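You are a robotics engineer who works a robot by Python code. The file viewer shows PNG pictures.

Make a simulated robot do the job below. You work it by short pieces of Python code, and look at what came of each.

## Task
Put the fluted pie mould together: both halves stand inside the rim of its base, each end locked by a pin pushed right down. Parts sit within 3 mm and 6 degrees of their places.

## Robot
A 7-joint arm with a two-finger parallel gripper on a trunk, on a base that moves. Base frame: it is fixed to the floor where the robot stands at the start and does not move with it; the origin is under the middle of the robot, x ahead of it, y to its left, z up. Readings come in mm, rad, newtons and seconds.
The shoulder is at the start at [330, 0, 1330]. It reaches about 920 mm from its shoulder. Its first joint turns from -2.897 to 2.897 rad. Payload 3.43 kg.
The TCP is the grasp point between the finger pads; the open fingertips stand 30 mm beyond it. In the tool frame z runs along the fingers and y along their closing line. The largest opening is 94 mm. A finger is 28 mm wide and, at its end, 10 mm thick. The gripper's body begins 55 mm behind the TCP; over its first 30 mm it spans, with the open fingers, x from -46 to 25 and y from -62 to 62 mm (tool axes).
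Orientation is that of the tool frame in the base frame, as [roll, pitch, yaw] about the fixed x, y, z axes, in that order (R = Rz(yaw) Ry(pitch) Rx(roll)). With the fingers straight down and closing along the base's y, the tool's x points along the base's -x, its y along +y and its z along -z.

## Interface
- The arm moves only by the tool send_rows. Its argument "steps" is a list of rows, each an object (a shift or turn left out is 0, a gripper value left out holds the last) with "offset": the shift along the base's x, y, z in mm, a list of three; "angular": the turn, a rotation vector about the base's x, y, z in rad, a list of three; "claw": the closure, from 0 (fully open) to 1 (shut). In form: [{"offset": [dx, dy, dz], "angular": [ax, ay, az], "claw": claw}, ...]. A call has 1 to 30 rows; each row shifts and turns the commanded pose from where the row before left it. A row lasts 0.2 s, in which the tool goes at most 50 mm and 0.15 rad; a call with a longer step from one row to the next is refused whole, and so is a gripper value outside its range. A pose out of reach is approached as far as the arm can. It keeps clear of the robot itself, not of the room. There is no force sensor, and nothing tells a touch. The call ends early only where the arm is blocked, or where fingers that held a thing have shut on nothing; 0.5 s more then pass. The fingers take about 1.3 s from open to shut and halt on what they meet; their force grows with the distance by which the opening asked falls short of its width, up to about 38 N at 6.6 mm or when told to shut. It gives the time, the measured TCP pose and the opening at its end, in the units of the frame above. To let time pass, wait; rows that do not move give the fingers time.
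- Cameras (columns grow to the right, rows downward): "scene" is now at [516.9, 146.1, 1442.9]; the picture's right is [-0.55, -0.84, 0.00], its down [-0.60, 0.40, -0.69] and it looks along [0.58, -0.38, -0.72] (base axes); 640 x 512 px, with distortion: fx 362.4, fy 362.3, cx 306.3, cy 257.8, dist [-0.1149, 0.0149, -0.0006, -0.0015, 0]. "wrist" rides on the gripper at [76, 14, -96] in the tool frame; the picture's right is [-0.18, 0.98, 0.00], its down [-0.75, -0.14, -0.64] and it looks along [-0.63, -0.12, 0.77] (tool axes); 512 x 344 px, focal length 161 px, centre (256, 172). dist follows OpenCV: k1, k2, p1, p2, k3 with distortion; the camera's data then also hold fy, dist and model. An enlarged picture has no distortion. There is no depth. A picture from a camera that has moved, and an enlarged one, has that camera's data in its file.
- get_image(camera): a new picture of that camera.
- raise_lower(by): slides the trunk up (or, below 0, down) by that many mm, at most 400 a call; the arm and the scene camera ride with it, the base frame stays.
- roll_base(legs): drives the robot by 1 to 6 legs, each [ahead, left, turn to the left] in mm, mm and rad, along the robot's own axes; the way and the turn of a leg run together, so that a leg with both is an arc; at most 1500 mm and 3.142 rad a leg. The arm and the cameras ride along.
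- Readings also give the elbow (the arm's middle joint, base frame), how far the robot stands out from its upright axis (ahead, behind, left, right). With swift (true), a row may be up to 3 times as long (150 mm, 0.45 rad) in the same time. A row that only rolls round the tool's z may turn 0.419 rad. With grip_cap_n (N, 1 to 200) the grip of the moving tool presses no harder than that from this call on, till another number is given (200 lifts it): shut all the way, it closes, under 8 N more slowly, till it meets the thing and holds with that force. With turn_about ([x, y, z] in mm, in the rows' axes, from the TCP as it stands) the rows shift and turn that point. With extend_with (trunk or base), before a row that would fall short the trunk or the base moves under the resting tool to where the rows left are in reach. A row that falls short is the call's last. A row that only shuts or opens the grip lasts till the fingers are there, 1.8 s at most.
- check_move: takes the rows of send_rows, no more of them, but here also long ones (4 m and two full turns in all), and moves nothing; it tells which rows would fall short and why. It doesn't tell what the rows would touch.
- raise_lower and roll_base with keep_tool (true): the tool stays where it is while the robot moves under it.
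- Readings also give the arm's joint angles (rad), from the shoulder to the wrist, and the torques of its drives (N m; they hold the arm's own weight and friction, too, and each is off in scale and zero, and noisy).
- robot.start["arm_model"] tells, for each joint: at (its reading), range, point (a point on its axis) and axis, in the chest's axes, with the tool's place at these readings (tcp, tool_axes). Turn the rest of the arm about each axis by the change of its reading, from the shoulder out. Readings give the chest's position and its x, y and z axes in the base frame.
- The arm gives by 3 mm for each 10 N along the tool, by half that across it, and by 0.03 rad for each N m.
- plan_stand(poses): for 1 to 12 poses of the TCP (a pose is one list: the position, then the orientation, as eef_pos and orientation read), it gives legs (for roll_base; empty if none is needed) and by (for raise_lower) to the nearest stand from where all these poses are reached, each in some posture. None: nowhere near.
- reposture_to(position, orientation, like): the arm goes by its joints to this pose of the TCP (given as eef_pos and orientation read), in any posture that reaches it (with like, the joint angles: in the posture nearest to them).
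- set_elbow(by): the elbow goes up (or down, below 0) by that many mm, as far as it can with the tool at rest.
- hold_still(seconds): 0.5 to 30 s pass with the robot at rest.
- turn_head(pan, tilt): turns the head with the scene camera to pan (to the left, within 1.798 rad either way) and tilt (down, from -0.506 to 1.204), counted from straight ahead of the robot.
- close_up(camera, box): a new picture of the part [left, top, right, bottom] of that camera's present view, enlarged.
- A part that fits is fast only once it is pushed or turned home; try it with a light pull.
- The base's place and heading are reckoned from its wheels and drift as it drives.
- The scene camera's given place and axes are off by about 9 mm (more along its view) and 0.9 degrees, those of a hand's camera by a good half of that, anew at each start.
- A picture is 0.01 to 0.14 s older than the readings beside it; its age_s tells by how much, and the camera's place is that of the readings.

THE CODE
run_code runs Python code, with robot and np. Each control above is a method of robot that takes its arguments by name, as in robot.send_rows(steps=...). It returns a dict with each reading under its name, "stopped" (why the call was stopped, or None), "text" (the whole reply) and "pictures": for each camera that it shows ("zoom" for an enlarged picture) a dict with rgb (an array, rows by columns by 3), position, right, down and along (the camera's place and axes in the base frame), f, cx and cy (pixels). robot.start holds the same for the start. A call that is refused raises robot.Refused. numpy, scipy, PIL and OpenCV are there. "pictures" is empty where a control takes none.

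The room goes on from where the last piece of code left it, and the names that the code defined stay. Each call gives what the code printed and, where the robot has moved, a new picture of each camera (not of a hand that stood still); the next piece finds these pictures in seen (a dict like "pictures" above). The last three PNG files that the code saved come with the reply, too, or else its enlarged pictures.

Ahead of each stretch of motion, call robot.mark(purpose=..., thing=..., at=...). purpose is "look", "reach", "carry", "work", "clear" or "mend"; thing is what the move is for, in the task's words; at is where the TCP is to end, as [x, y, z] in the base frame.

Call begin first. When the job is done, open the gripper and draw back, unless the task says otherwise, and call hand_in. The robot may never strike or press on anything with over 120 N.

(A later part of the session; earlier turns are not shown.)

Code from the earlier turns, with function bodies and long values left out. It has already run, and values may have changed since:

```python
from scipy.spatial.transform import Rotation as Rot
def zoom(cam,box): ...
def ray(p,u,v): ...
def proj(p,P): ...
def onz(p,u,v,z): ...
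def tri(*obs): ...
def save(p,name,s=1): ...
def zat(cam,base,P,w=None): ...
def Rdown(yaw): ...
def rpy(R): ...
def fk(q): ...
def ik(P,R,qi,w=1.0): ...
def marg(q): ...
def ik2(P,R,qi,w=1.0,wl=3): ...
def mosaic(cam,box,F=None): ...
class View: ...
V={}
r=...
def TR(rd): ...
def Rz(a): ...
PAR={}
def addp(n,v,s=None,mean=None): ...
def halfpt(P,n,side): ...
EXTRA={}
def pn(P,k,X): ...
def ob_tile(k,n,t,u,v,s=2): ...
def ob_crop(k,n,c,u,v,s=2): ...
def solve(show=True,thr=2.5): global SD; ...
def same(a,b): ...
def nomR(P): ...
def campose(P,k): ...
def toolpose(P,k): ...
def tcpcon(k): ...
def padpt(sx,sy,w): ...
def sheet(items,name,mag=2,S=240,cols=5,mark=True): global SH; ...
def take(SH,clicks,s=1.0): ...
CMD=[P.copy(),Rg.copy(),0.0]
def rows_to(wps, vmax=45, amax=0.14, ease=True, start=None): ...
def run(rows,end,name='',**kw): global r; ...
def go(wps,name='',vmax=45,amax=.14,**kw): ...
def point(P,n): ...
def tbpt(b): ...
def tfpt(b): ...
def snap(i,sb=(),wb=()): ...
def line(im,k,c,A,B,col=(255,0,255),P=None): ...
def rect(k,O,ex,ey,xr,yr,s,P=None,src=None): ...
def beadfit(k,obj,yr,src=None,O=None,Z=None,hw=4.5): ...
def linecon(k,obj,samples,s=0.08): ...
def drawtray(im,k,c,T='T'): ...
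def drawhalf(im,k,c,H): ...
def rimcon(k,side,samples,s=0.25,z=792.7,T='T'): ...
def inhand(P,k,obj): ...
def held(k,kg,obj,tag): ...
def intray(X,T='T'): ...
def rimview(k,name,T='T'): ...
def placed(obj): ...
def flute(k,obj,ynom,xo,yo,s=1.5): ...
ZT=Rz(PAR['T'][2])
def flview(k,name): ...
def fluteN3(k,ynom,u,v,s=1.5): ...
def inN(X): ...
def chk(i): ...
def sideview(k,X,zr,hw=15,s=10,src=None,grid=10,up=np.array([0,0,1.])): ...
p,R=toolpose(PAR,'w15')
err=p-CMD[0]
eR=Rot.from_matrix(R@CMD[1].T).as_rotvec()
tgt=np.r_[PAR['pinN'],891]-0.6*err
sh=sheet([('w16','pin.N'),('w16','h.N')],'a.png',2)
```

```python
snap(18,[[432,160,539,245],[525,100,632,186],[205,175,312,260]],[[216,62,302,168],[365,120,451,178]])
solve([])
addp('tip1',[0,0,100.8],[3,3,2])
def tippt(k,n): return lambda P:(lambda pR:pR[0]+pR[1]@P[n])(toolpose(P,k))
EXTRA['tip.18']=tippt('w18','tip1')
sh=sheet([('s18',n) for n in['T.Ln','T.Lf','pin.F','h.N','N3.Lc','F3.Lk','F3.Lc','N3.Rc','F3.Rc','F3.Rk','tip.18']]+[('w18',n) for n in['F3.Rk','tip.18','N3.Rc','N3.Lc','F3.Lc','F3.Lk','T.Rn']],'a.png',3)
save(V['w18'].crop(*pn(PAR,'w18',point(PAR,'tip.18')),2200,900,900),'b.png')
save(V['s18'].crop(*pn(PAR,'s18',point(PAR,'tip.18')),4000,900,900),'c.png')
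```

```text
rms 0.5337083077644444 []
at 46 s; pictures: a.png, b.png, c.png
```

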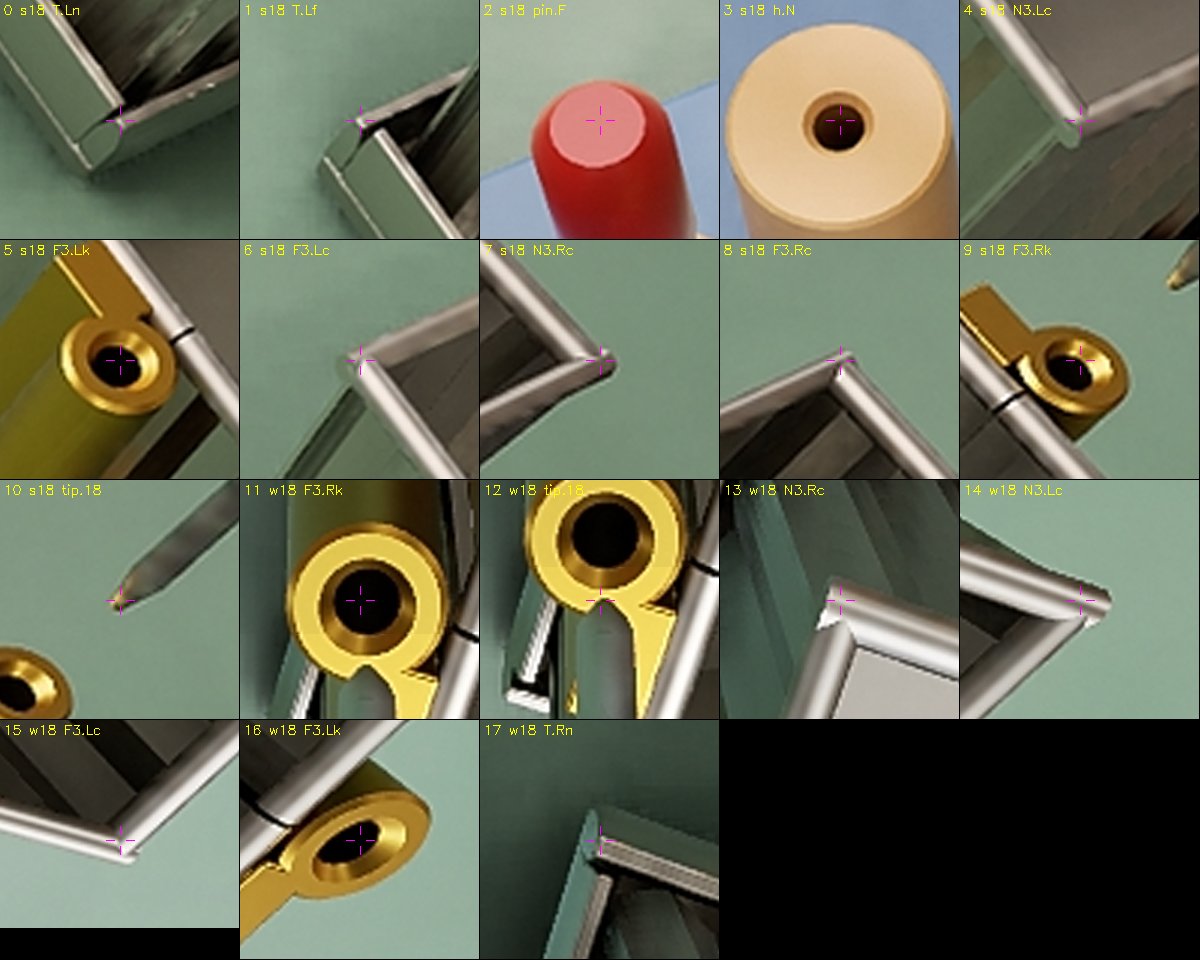

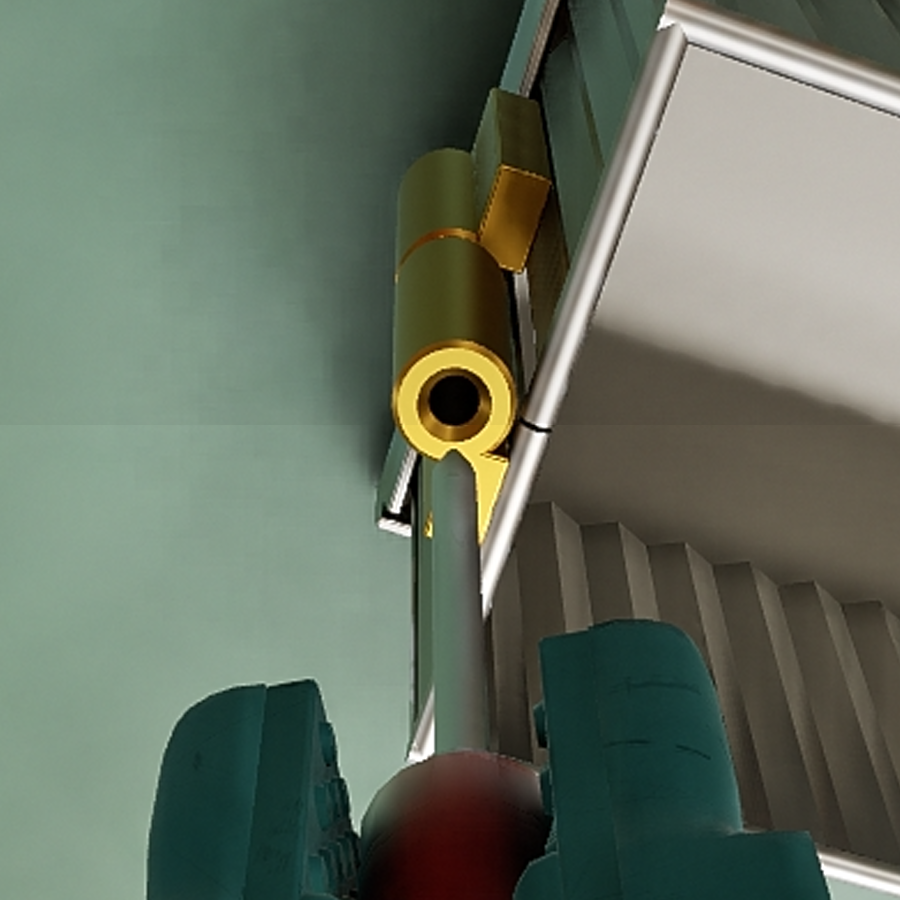

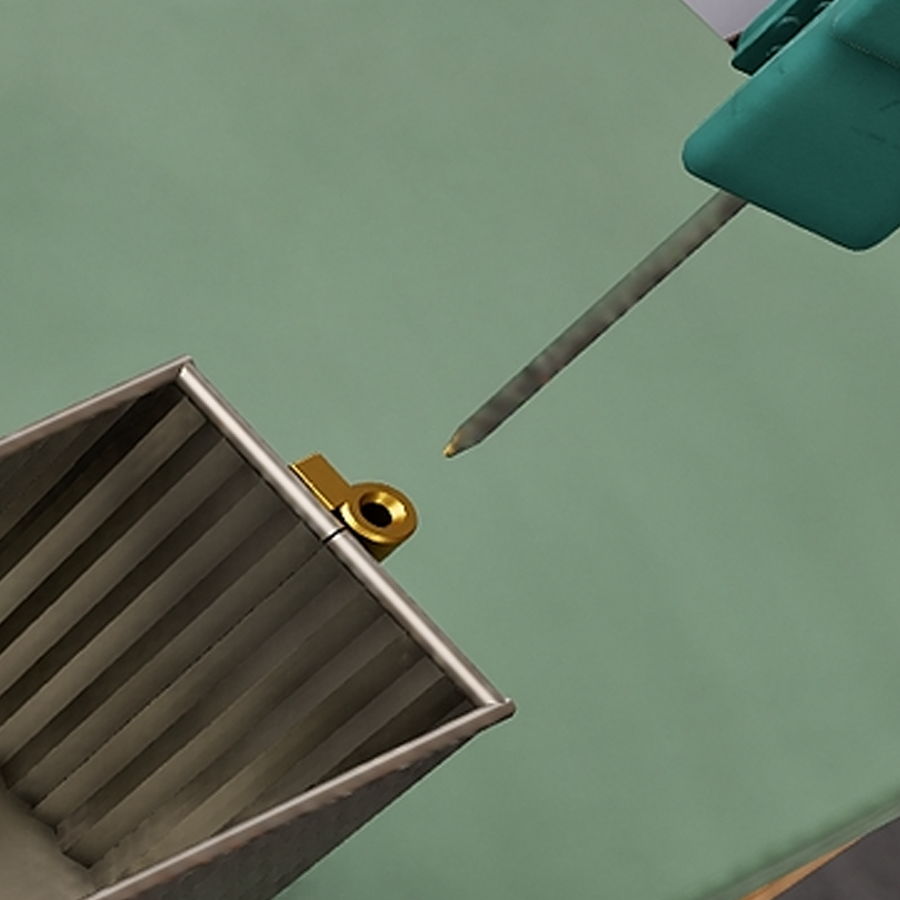

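```python
take(sh,[(119,123),(359,123),(597,124),(838,123),(1075,123),(117,363),(359,362),(599,362),(840,365),(1074,369),(117,603),(367,605),(605,607),(840,607),(1085,606),(123,849),(359,847)],1.0)
solve(['zf','N3','F3','tip1','half'])
print('tip-hole',point(PAR,'tip.18')-point(PAR,'F3.Rk'),' upper-lower R',point(PAR,'F3.Rk')-point(PAR,'N3.Rk'),' L',point(PAR,'F3.Lk')-point(PAR,'N3.Lk'))
p,R=toolpose(PAR,'w18');print(p,p-CMD[0],Rot.from_matrix(R@CMD[1].T).as_rotvec()*1e3,'pin axis',(R@(PAR['tip1']-[0,0,20])/81).round(4).tolist())
p16,R16=toolpose(PAR,'w16');print(R16.T@(point(PAR,'pin.N')-p16))
```

```text
rms 0.5354530511536848 []
zf [782.89] +- [0.78]
N3 [ 771.2797 -400.6725   -0.1378] +- [0.24 0.32 0.  ]
F3 [ 847.6766 -411.0021   -0.1368] +- [0.28 0.35 0.  ]
tip1 [ -0.4004   0.2629 100.3962] +- [0.35 0.25 0.84]
half [237.45  38.11  78.82   8.76  38.27  79.62  45.68] +- [0.16 0.1  0.39 0.08 0.1  0.4  0.45]
tip-hole [-0.3  -0.15 14.51]  upper-lower R [ 0.7   0.13 33.94]  L [ 0.45  0.16 33.94]
[ 791.53 -532.62  977.42] [-1.04 -0.26 -2.11] [-3.28  0.85  0.18] pin axis [0.0061, 0.0048, -0.9925]
[-0.66 -0.19  9.94]
at 46 s; pictures: none, as the robot has not moved
```

```python
KR=point(PAR,'F3.Rk')
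robot.mark(purpose='work',thing='first pin',at=(KR+[0,0,36]).tolist())
go([(CMD[0]+[-0.3,0,-15],),(CMD[0]+[0,0.2,-76],)],'insPin1',vmax=9)
def pinchk(i,K,tip,sb):
    snap(i,[sb],[[216,92,302,168]]);solve([])
    p,R=toolpose(PAR,f'w{i}');print('tcp-knuckle',p-K,'tip',p+R@PAR[tip]-K)
    a,_=sideview(f's{i}',K,(-75,45),25,8);b,_=sideview(f'w{i}',K,(-75,45),25,8);save(np.hstack([a,b]),'a.png')
pinchk(19,KR,'tip1',[505,115,612,201])
```

```text
insPin1 stopped None t 48.5 pos [ 793.4 -532.4  904.1] err [ 0.83 -0.25  0.57] [-3.44 -0.83 -1.42] w 13.5 
 q [1.829, 1.246, -1.829, 1.552, 1.241, -1.316, -0.541] tq [-1.01, 19.39, 8.91, 2.0, -1.0, 0.1, -0.08] chest [555.0, -27.1, 1330.3]
rms 0.5354562784794622 []
tcp-knuckle [ 0.87 -0.56 41.23] tip [  1.48  -0.12 -59.16]
at 48 s; pictures: scene, wrist, a.png
```

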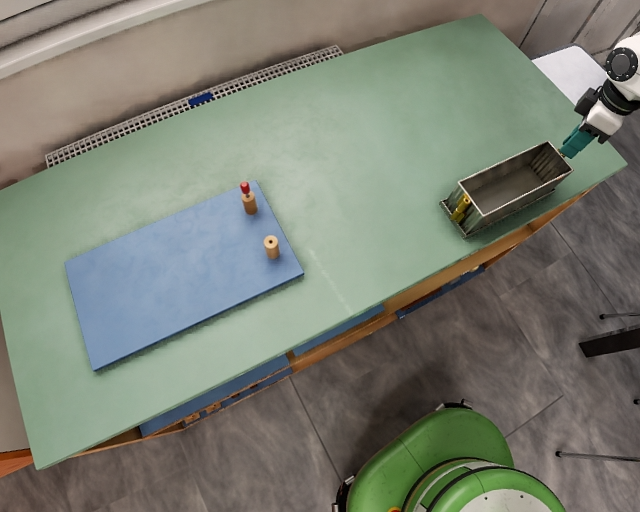

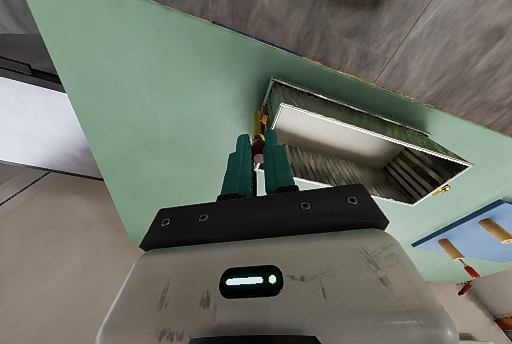

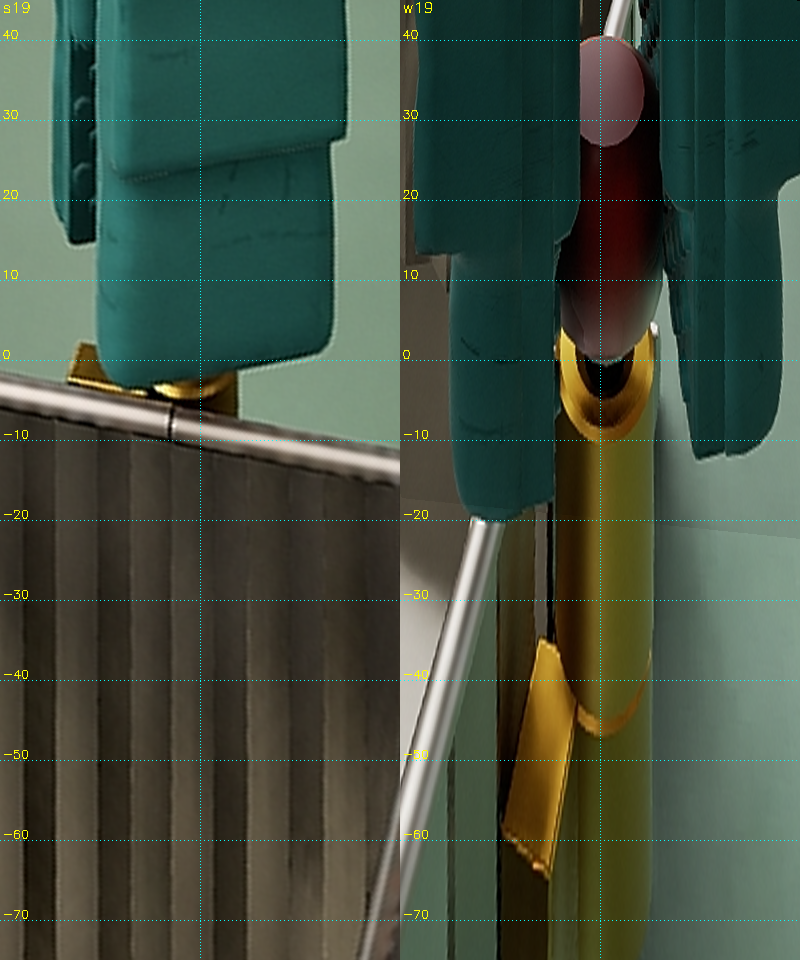

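```python
go([(CMD[0]+[-0.8,0.3,-7.5],)],'pressPin1',vmax=4)
pinchk(20,KR,'tip1',[505,115,612,201])
c=(0.02,-0.28,1500,500,700);save(np.hstack([V[k].crop(*c) for k in('w19','w20')]),'b.png')
```

```text
pressPin1 stopped None t 49.2 pos [ 792.7 -532.7  899.4] err [ 0.93 -0.85  3.37] [-4.03 -2.12  0.58] w 13.5 
 q [1.831, 1.239, -1.833, 1.545, 1.236, -1.309, -0.546] tq [0.19, 17.63, 7.32, 1.15, -0.81, 0.17, -0.07] chest [554.9, -26.9, 1330.5]
rms 0.5355860280497358 []
tcp-knuckle [ 0.85 -0.74 37.22] tip [  1.63  -0.32 -63.18]
at 49 s; pictures: scene, wrist, a.png, b.png
```

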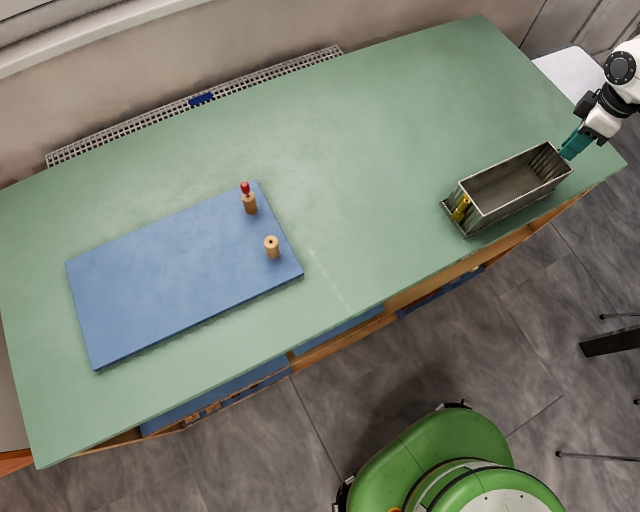

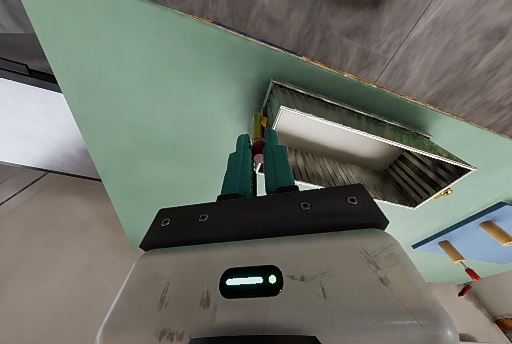

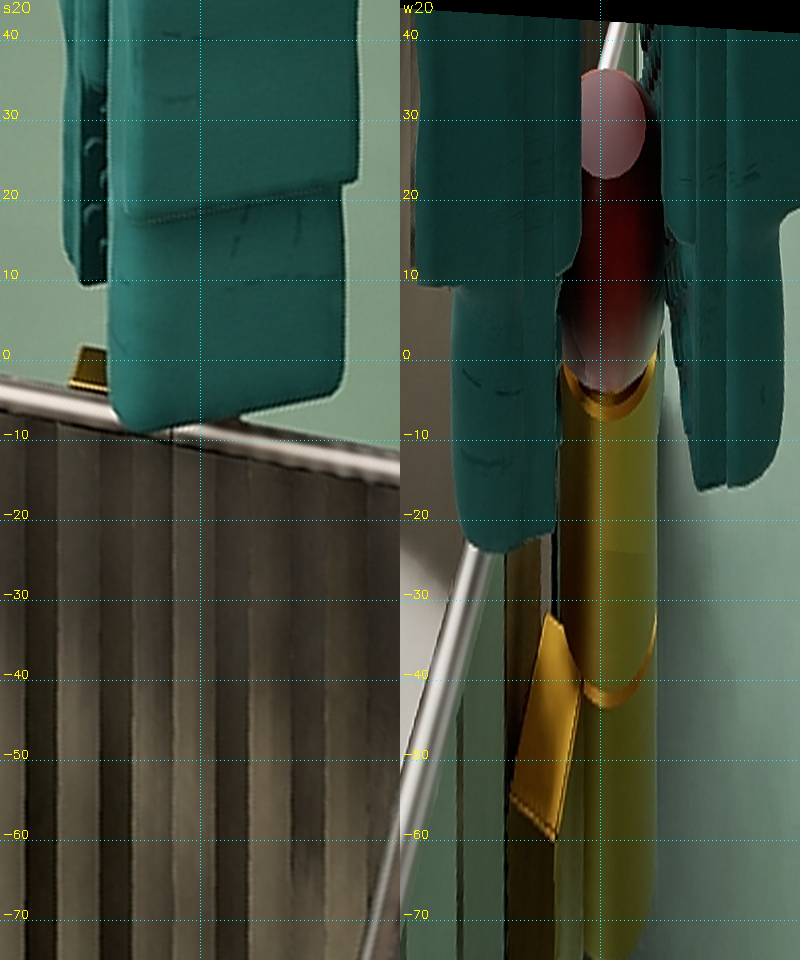

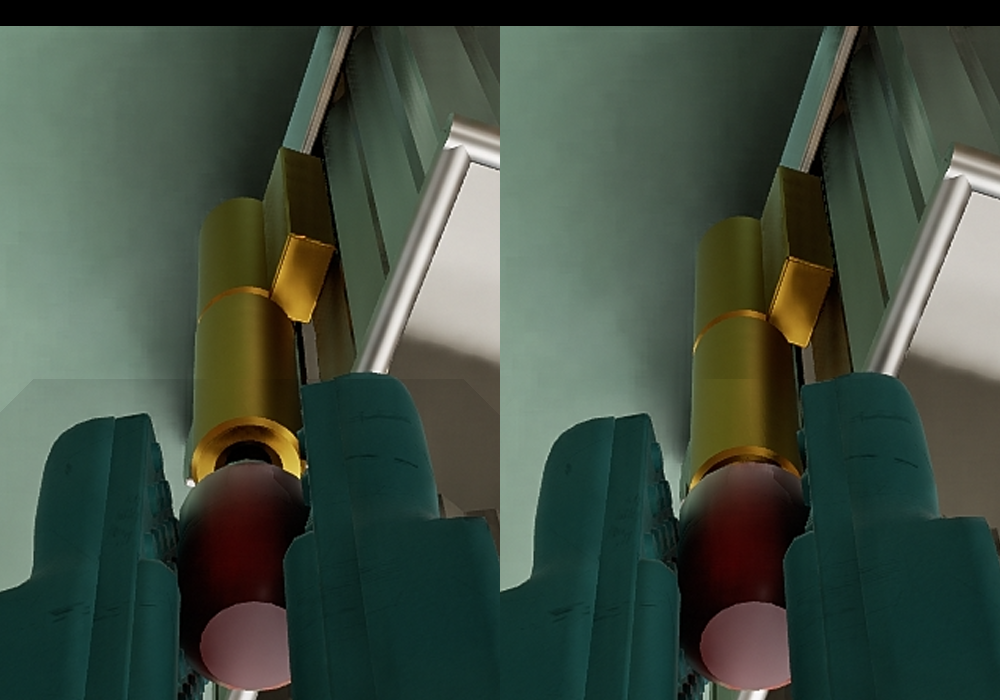

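```python
robot.mark(purpose='work',thing='first pin',at=(KR+[0,0,39]).tolist())
go([(CMD[0]+[0,0,5.3],)],'pullPin1',vmax=4)
pinchk(21,KR,'tip1',[505,115,612,201])
c=(0.02,-0.28,1500,400,700);save(np.hstack([V[k].crop(*c) for k in('w19','w20','w21')]),'b.png')
```

```text
pullPin1 stopped None t 50.1 pos [ 790.6 -532.2  902.9] err [-1.17 -0.35  1.57] [-4.03 -2.12  0.58] w 13.5 
 q [1.836, 1.241, -1.831, 1.555, 1.236, -1.314, -0.543] tq [0.01, 20.6, 9.05, 2.46, -0.99, -0.35, 0.02] chest [555.0, -27.1, 1330.3]
rms 0.5356104131223984 []
tcp-knuckle [-1.67 -0.12 39.9 ] tip [ -0.79   0.26 -60.5 ]
at 50 s; pictures: scene, wrist, a.png, b.png
```

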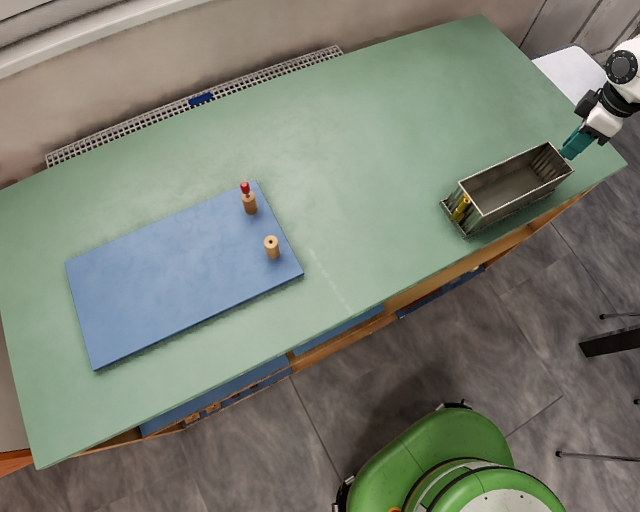

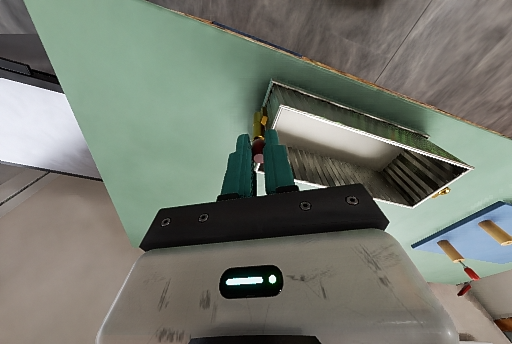

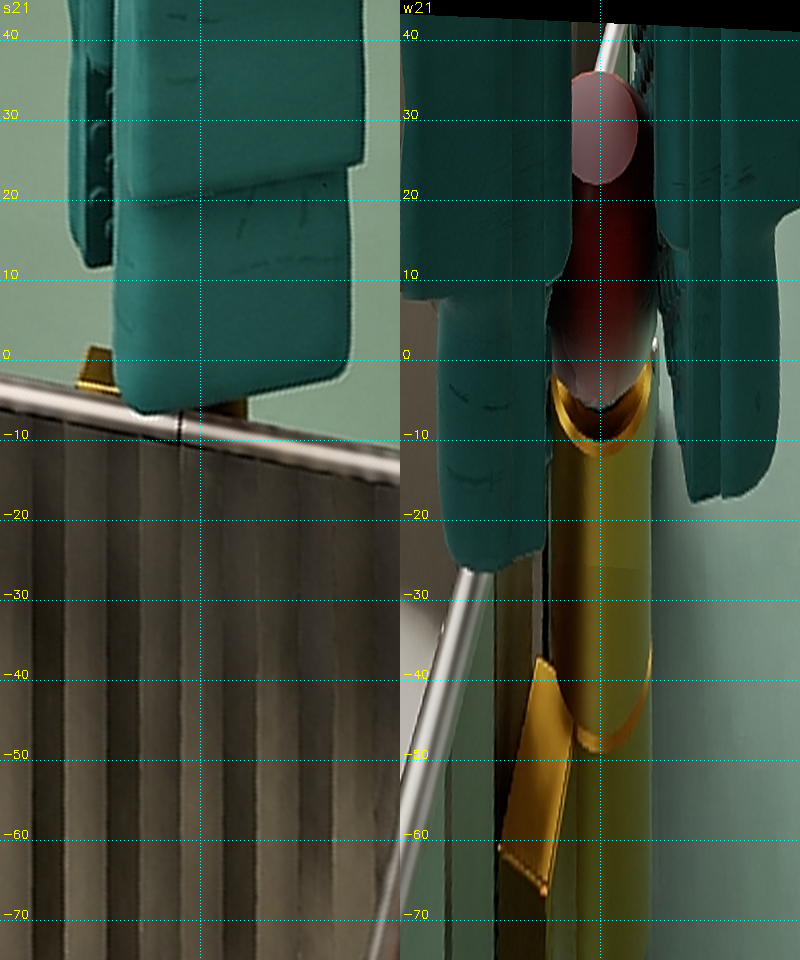

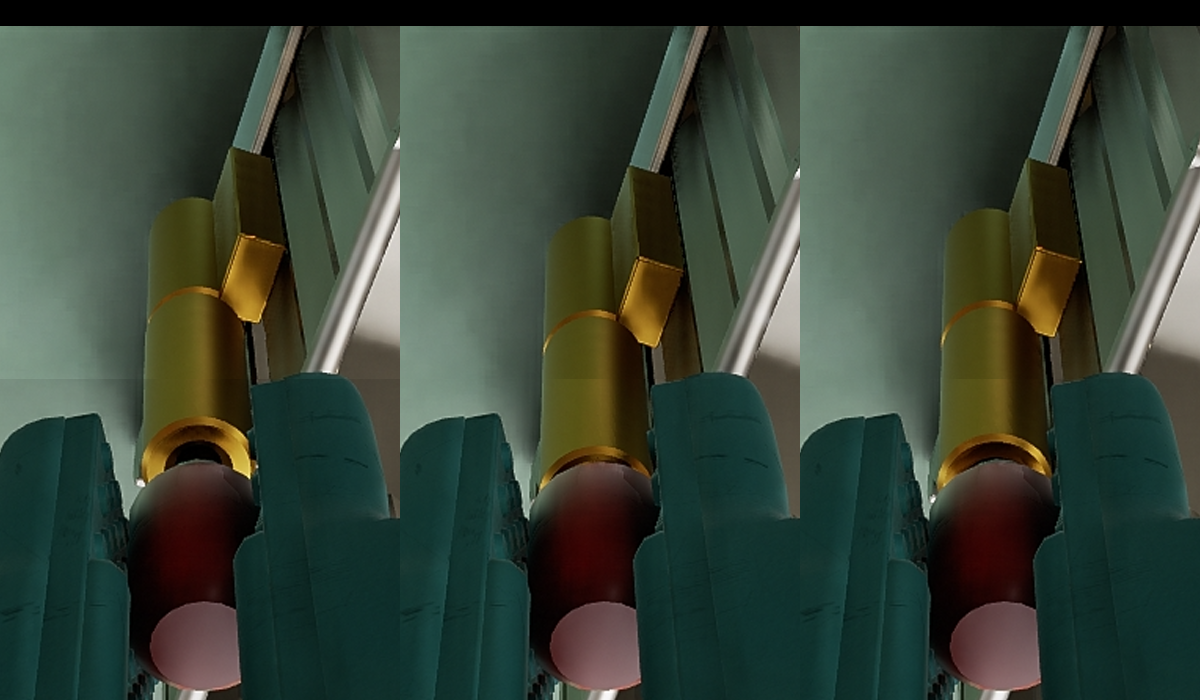

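```python
robot.mark(purpose='work',thing='first pin',at=(KR+[0,0,36]).tolist())
go([(CMD[0]+[0.3,0.2,-9.5],)],'press2Pin1',vmax=4)
pinchk(22,KR,'tip1',[505,115,612,201])
V['s22'].tiles+=mosaic('scene',[432,160,539,245])
c=(0.02,-0.28,1500,400,700);save(np.hstack([V[k].crop(*c) for k in('w20','w21','w22')]),'b.png')
c=(0.58,-0.19,2400,1200,800);save(V['s22'].crop(*c),'c.png')
```

```text
press2Pin1 stopped None t 51.1 pos [ 792.  -532.9  898.7] err [-0.07 -1.25  6.87] [-4.72 -0.24  0.58] w 13.5 
 q [1.833, 1.236, -1.831, 1.545, 1.232, -1.312, -0.548] tq [-1.39, 14.45, 4.99, 0.66, -0.61, 0.63, -0.04] chest [554.6, -26.7, 1330.7]
rms 0.5357498637024711 []
tcp-knuckle [-1.37 -0.02 35.83] tip [ -0.76   0.32 -64.56]
at 51 s; pictures: scene, wrist, a.png, b.png, c.png
```

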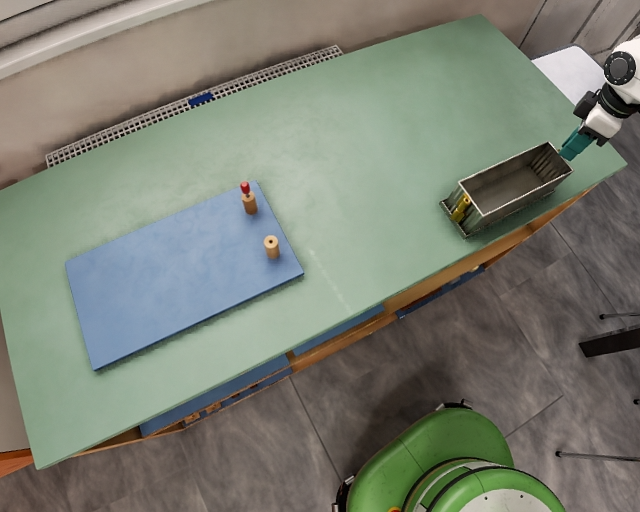

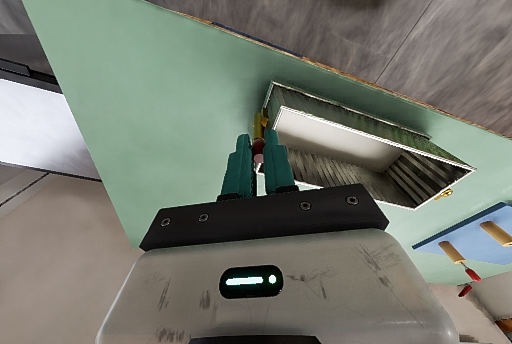

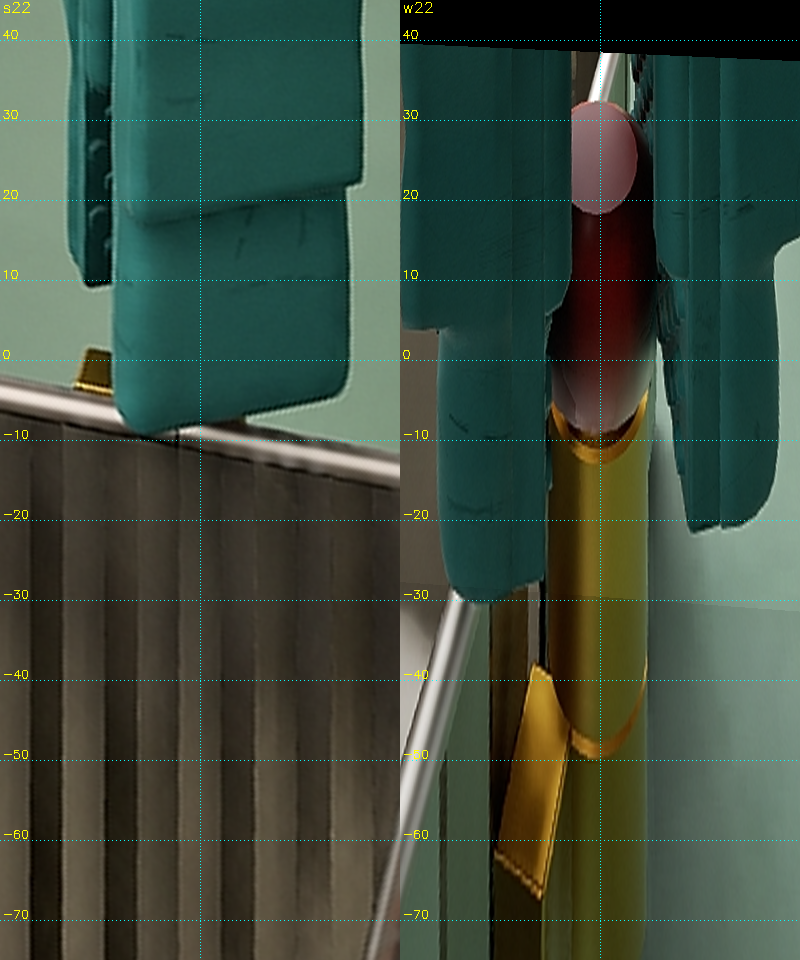

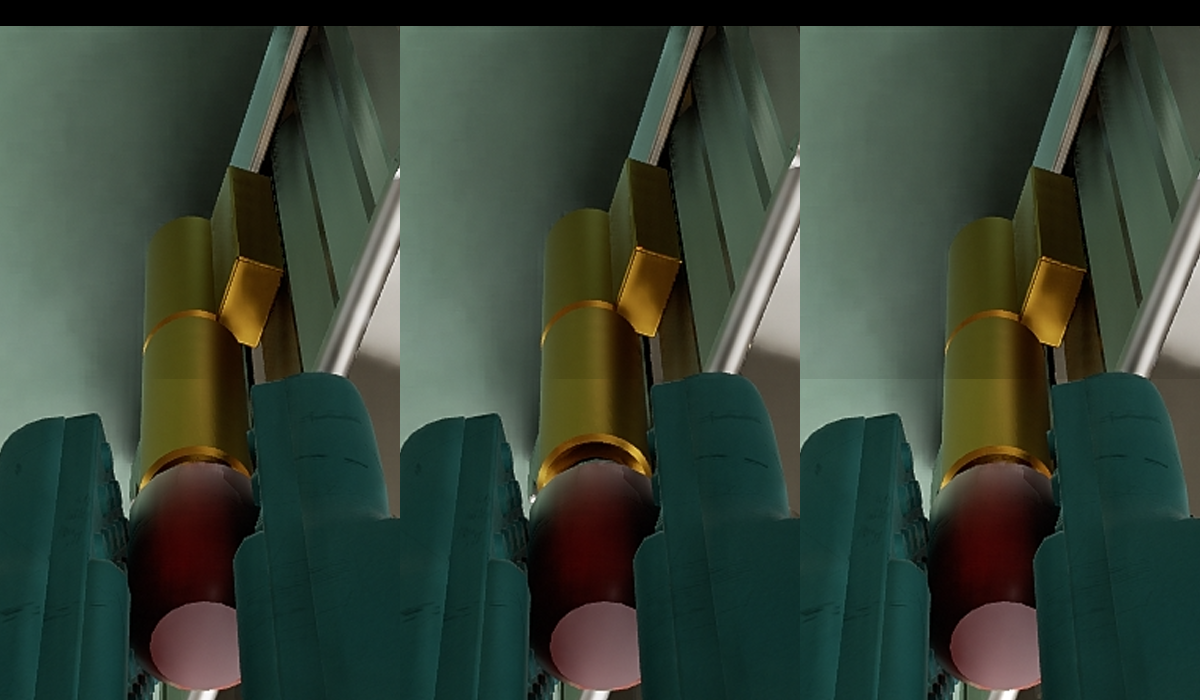

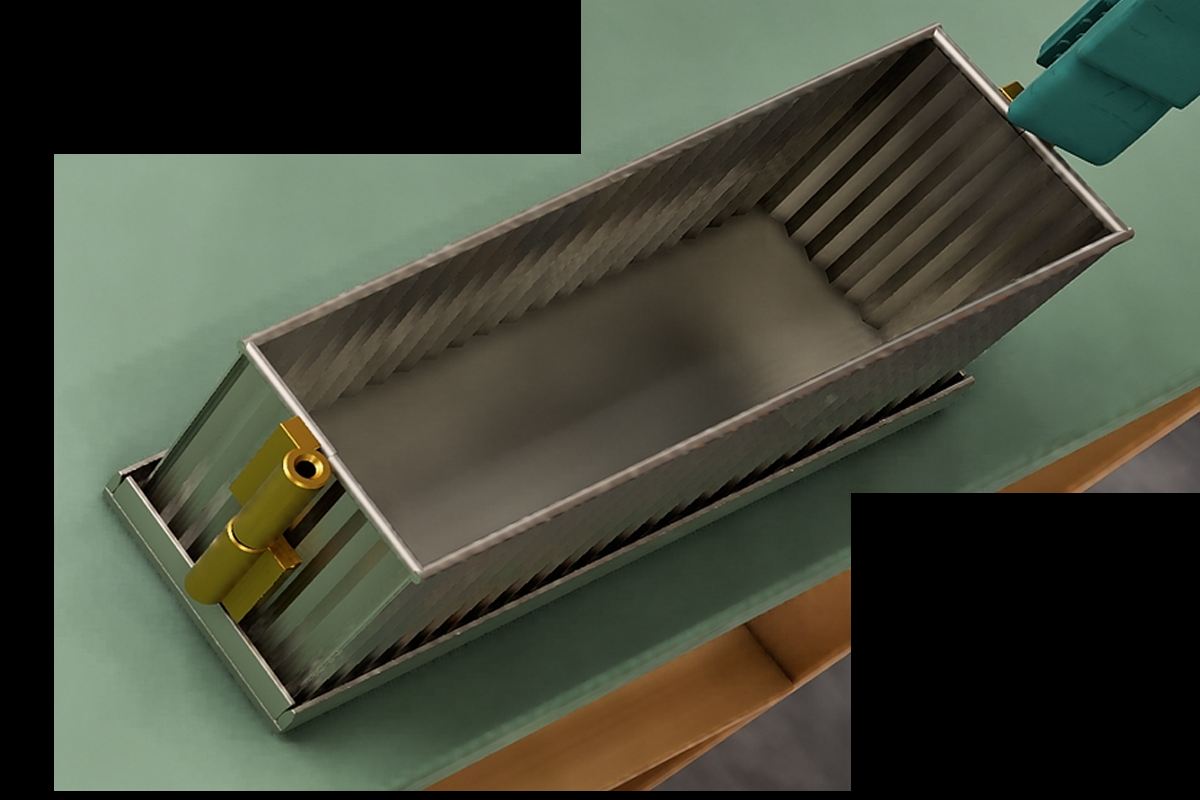

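```python
Rp=Rdown(0.7);Pp=np.r_[PAR['pinF'],891]
robot.mark(purpose='clear',thing='first pin',at=(CMD[0]+[0,0,55]).tolist())
d=np.array([0,0,5.8]);st=[CMD[0]+d,CMD[1],0.6]
wps=[(st[0]+[0,0,45],),(st[0]+[30,55,68],),(Pp+[-22,-45,62],Rp),(Pp+[0,0,35],Rp)]
rows,end=rows_to(wps,start=st)
run([{'offset':d.tolist(),'claw':1.0},{'claw':1.0},{'claw':0.6}],st,'relPin1')
print(robot.check_move(steps=rows+[{'offset':[0,0,-35]}])['text'])
robot.mark(purpose='reach',thing='second pin',at=Pp.tolist())
run(rows,end,'prePin2')
snap(23,[[205,175,312,260]],[[216,92,302,150]]);solve([])
sh=sheet([('s23',n) for n in['pin.F','h.F','h.N']]+[('w23','pin.F'),('w23','h.F')],'a.png',3)
```

```text
relPin1 stopped None t 52.4 pos [ 791.7 -531.   897.1] err [-0.37  0.65 -0.53] [-2.84  0.45  0.59] w 37.6 
 q [1.831, 1.234, -1.833, 1.545, 1.23, -1.312, -0.546] tq [0.59, 20.3, 9.61, 2.43, -0.95, -0.2, -0.16] chest [555.0, -27.1, 1330.3]
every row is in reach
prePin2 stopped None t 56.2 pos [1060.2   34.   924.5] err [ 1.    0.86 -1.5 ] [-5.57 -2.06 -3.4 ] w 37.6 
 q [0.721, 1.093, -1.709, 1.784, 1.072, -1.553, 0.408] tq [1.0, 17.48, 8.53, 4.32, -1.05, 0.05, -0.1] chest [555.8, -27.1, 1330.7]
rms 0.5359955423146556 []
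at 56 s; pictures: scene, wrist, a.png
```

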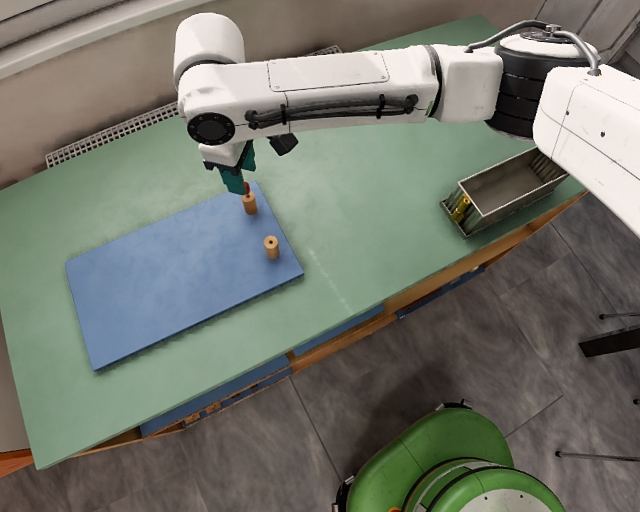

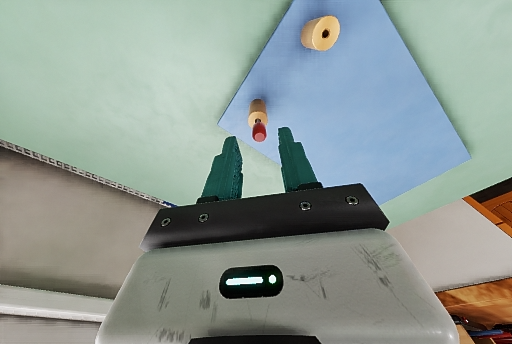

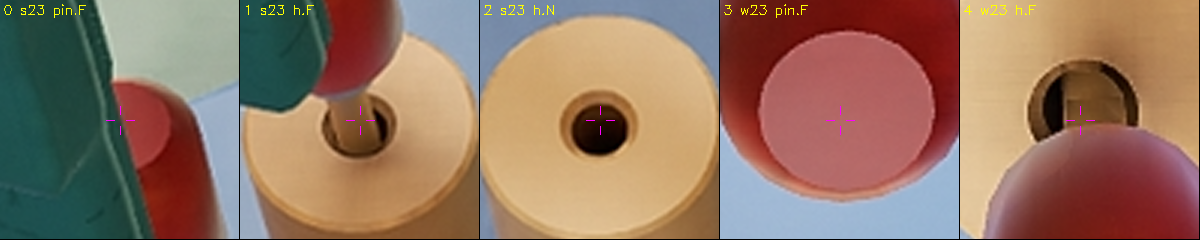

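```python
take(sh,[(359,124),(599,123),(847,111),(1084,112)],1.0)
solve(['pinF','hF'])
p,R=toolpose(PAR,'w23');err=p-CMD[0];eR=Rot.from_matrix(R@CMD[1].T).as_rotvec();print(err,eR*1e3,'pin in tool',R.T@(point(PAR,'pin.F')-p))
tgt=np.r_[PAR['pinF'],891]-0.4*err
go([(tgt,Rot.from_rotvec(-0.5*eR*[1,1,0]).as_matrix()@CMD[1],0.7)],'atPin2',vmax=18)
snap(24,[],[[216,110,302,168]]);solve([])
sh=sheet([('w24','pin.F'),('w24','h.F')],'a.png',2)
p,R=toolpose(PAR,'w24');print(R.T@(point(PAR,'pin.F')-p))
```

```text
rms 0.5351269322958869 []
pinF [1059.11   33.21] +- [0.29 0.28]
hF [1060.04   32.32] +- [0.3  0.29]
[ 1.72  0.42 -1.08] [-3.94 -0.01 -4.56] pin in tool [ 1.5   1.02 43.03]
atPin2 stopped None t 57.4 pos [1057.8   33.   891. ] err [-0.62 -0.04 -0.43] [-7.42 -0.68  3.6 ] w 28.4 
 q [0.721, 1.058, -1.758, 1.735, 1.03, -1.492, 0.386] tq [-0.64, 17.57, 8.54, 4.1, -0.9, -0.11, -0.04] chest [554.4, -27.4, 1329.0]
rms 0.5351414238886326 []
[-0.99 -0.59  8.3 ]
at 57 s; pictures: scene, wrist, a.png
```

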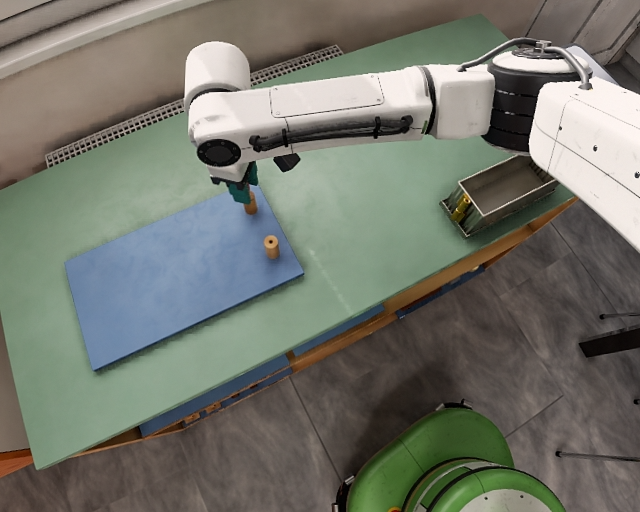

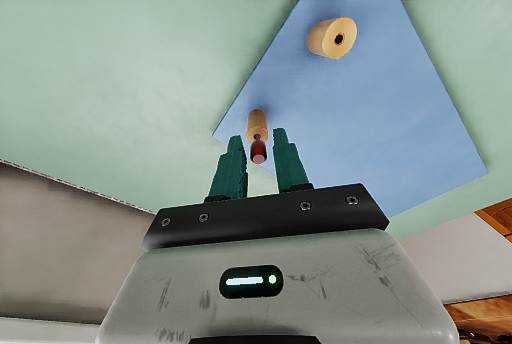

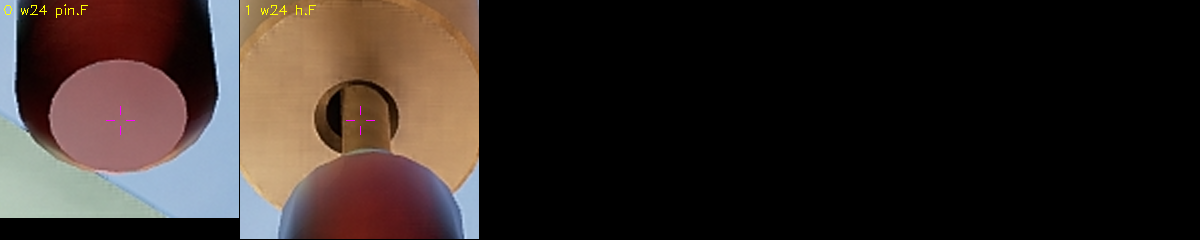

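```python
take(sh,[(118,116),(357,117)],1.0);solve([])
p24,R24=toolpose(PAR,'w24');print(R24.T@(point(PAR,'pin.F')-p24))
KL=point(PAR,'F3.Lk');print(KL)
st=[CMD[0],CMD[1],1.0];RL=Rdown(0.0)
rows1,e1=rows_to([(CMD[0]+[0.6,0,66],)],vmax=25,ease=False,start=st)
rows2,end=rows_to([(CMD[0]+[-18,-25,93],),(KL+[22,28,130],RL),(KL+[0,0,115],)],start=e1)
t=robot.check_move(steps=rows1+rows2+[{'offset':[0,0,-85]}])['text'];print(t)
if t=='every row is in reach':
    run([{'claw':1.0}],st,'gripPin2')
    if 10<r['gripper_width']<17:
        robot.mark(purpose='carry',thing='second pin',at=(KL+[0,0,115]).tolist())
        run(rows1+rows2,end,'hoverPin2')
        snap(25,[[432,160,539,245],[505,115,612,201],[205,175,312,260]],[[130,62,302,168]]);solve([])
        addp('tip2',[-1,0,99.5],[3,3,2]);EXTRA['tip.25']=tippt('w25','tip2')
        for a,b in(('N4','N3'),('F4','F3')): addp(a,PAR[b].copy(),[2,2,.015]);placed(a)
        addp('T4',PAR['T'].copy(),[2,2,.015])
        sh=sheet([('s25',n) for n in['T4.Ln','T4.Lf','T4.Rn','h.F','h.N','N4.Lc','F4.Lk','F4.Lc','N4.Rc','F4.Rc','tip.25']]+[('w25',n) for n in['F4.Lk','tip.25','N4.Rc','N4.Lc','F4.Rc','T4.Ln','T4.Rn']],'a.png',3)
        save(V['w25'].crop(*pn(PAR,'w25',point(PAR,'tip.25')),2200,900,900),'b.png')
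        save(V['s25'].crop(0.58,-0.21,2400,1200,900),'c.png')
```

```text
rms 0.5335164366351682 []
[-0.77 -0.72  8.49]
[ 827.14 -279.46  862.47]
every row is in reach
gripPin2 stopped None t 58.4 pos [1058.3   32.7  891.4] err [-0.12 -0.34 -0.03] [-8.94 -1.97  3.6 ] w 13.3 
 q [0.719, 1.058, -1.758, 1.735, 1.028, -1.494, 0.386] tq [-0.41, 17.04, 9.37, 5.26, -0.79, 0.04, -0.04] chest [554.4, -27.4, 1329.1]
hoverPin2 stopped None t 61.6 pos [ 826.7 -280.   978.7] err [-0.44 -0.54  1.23] [-3.59 -3.    1.59] w 13.3 
 q [1.866, 1.166, -1.869, 2.347, 1.075, -1.653, 0.524] tq [-0.44, 14.74, 7.85, 3.54, -1.05, -0.16, -0.13] chest [554.2, -27.4, 1328.5]
rms 0.5334459376780287 []
at 62 s; pictures: scene, wrist, a.png, b.png, c.png
```

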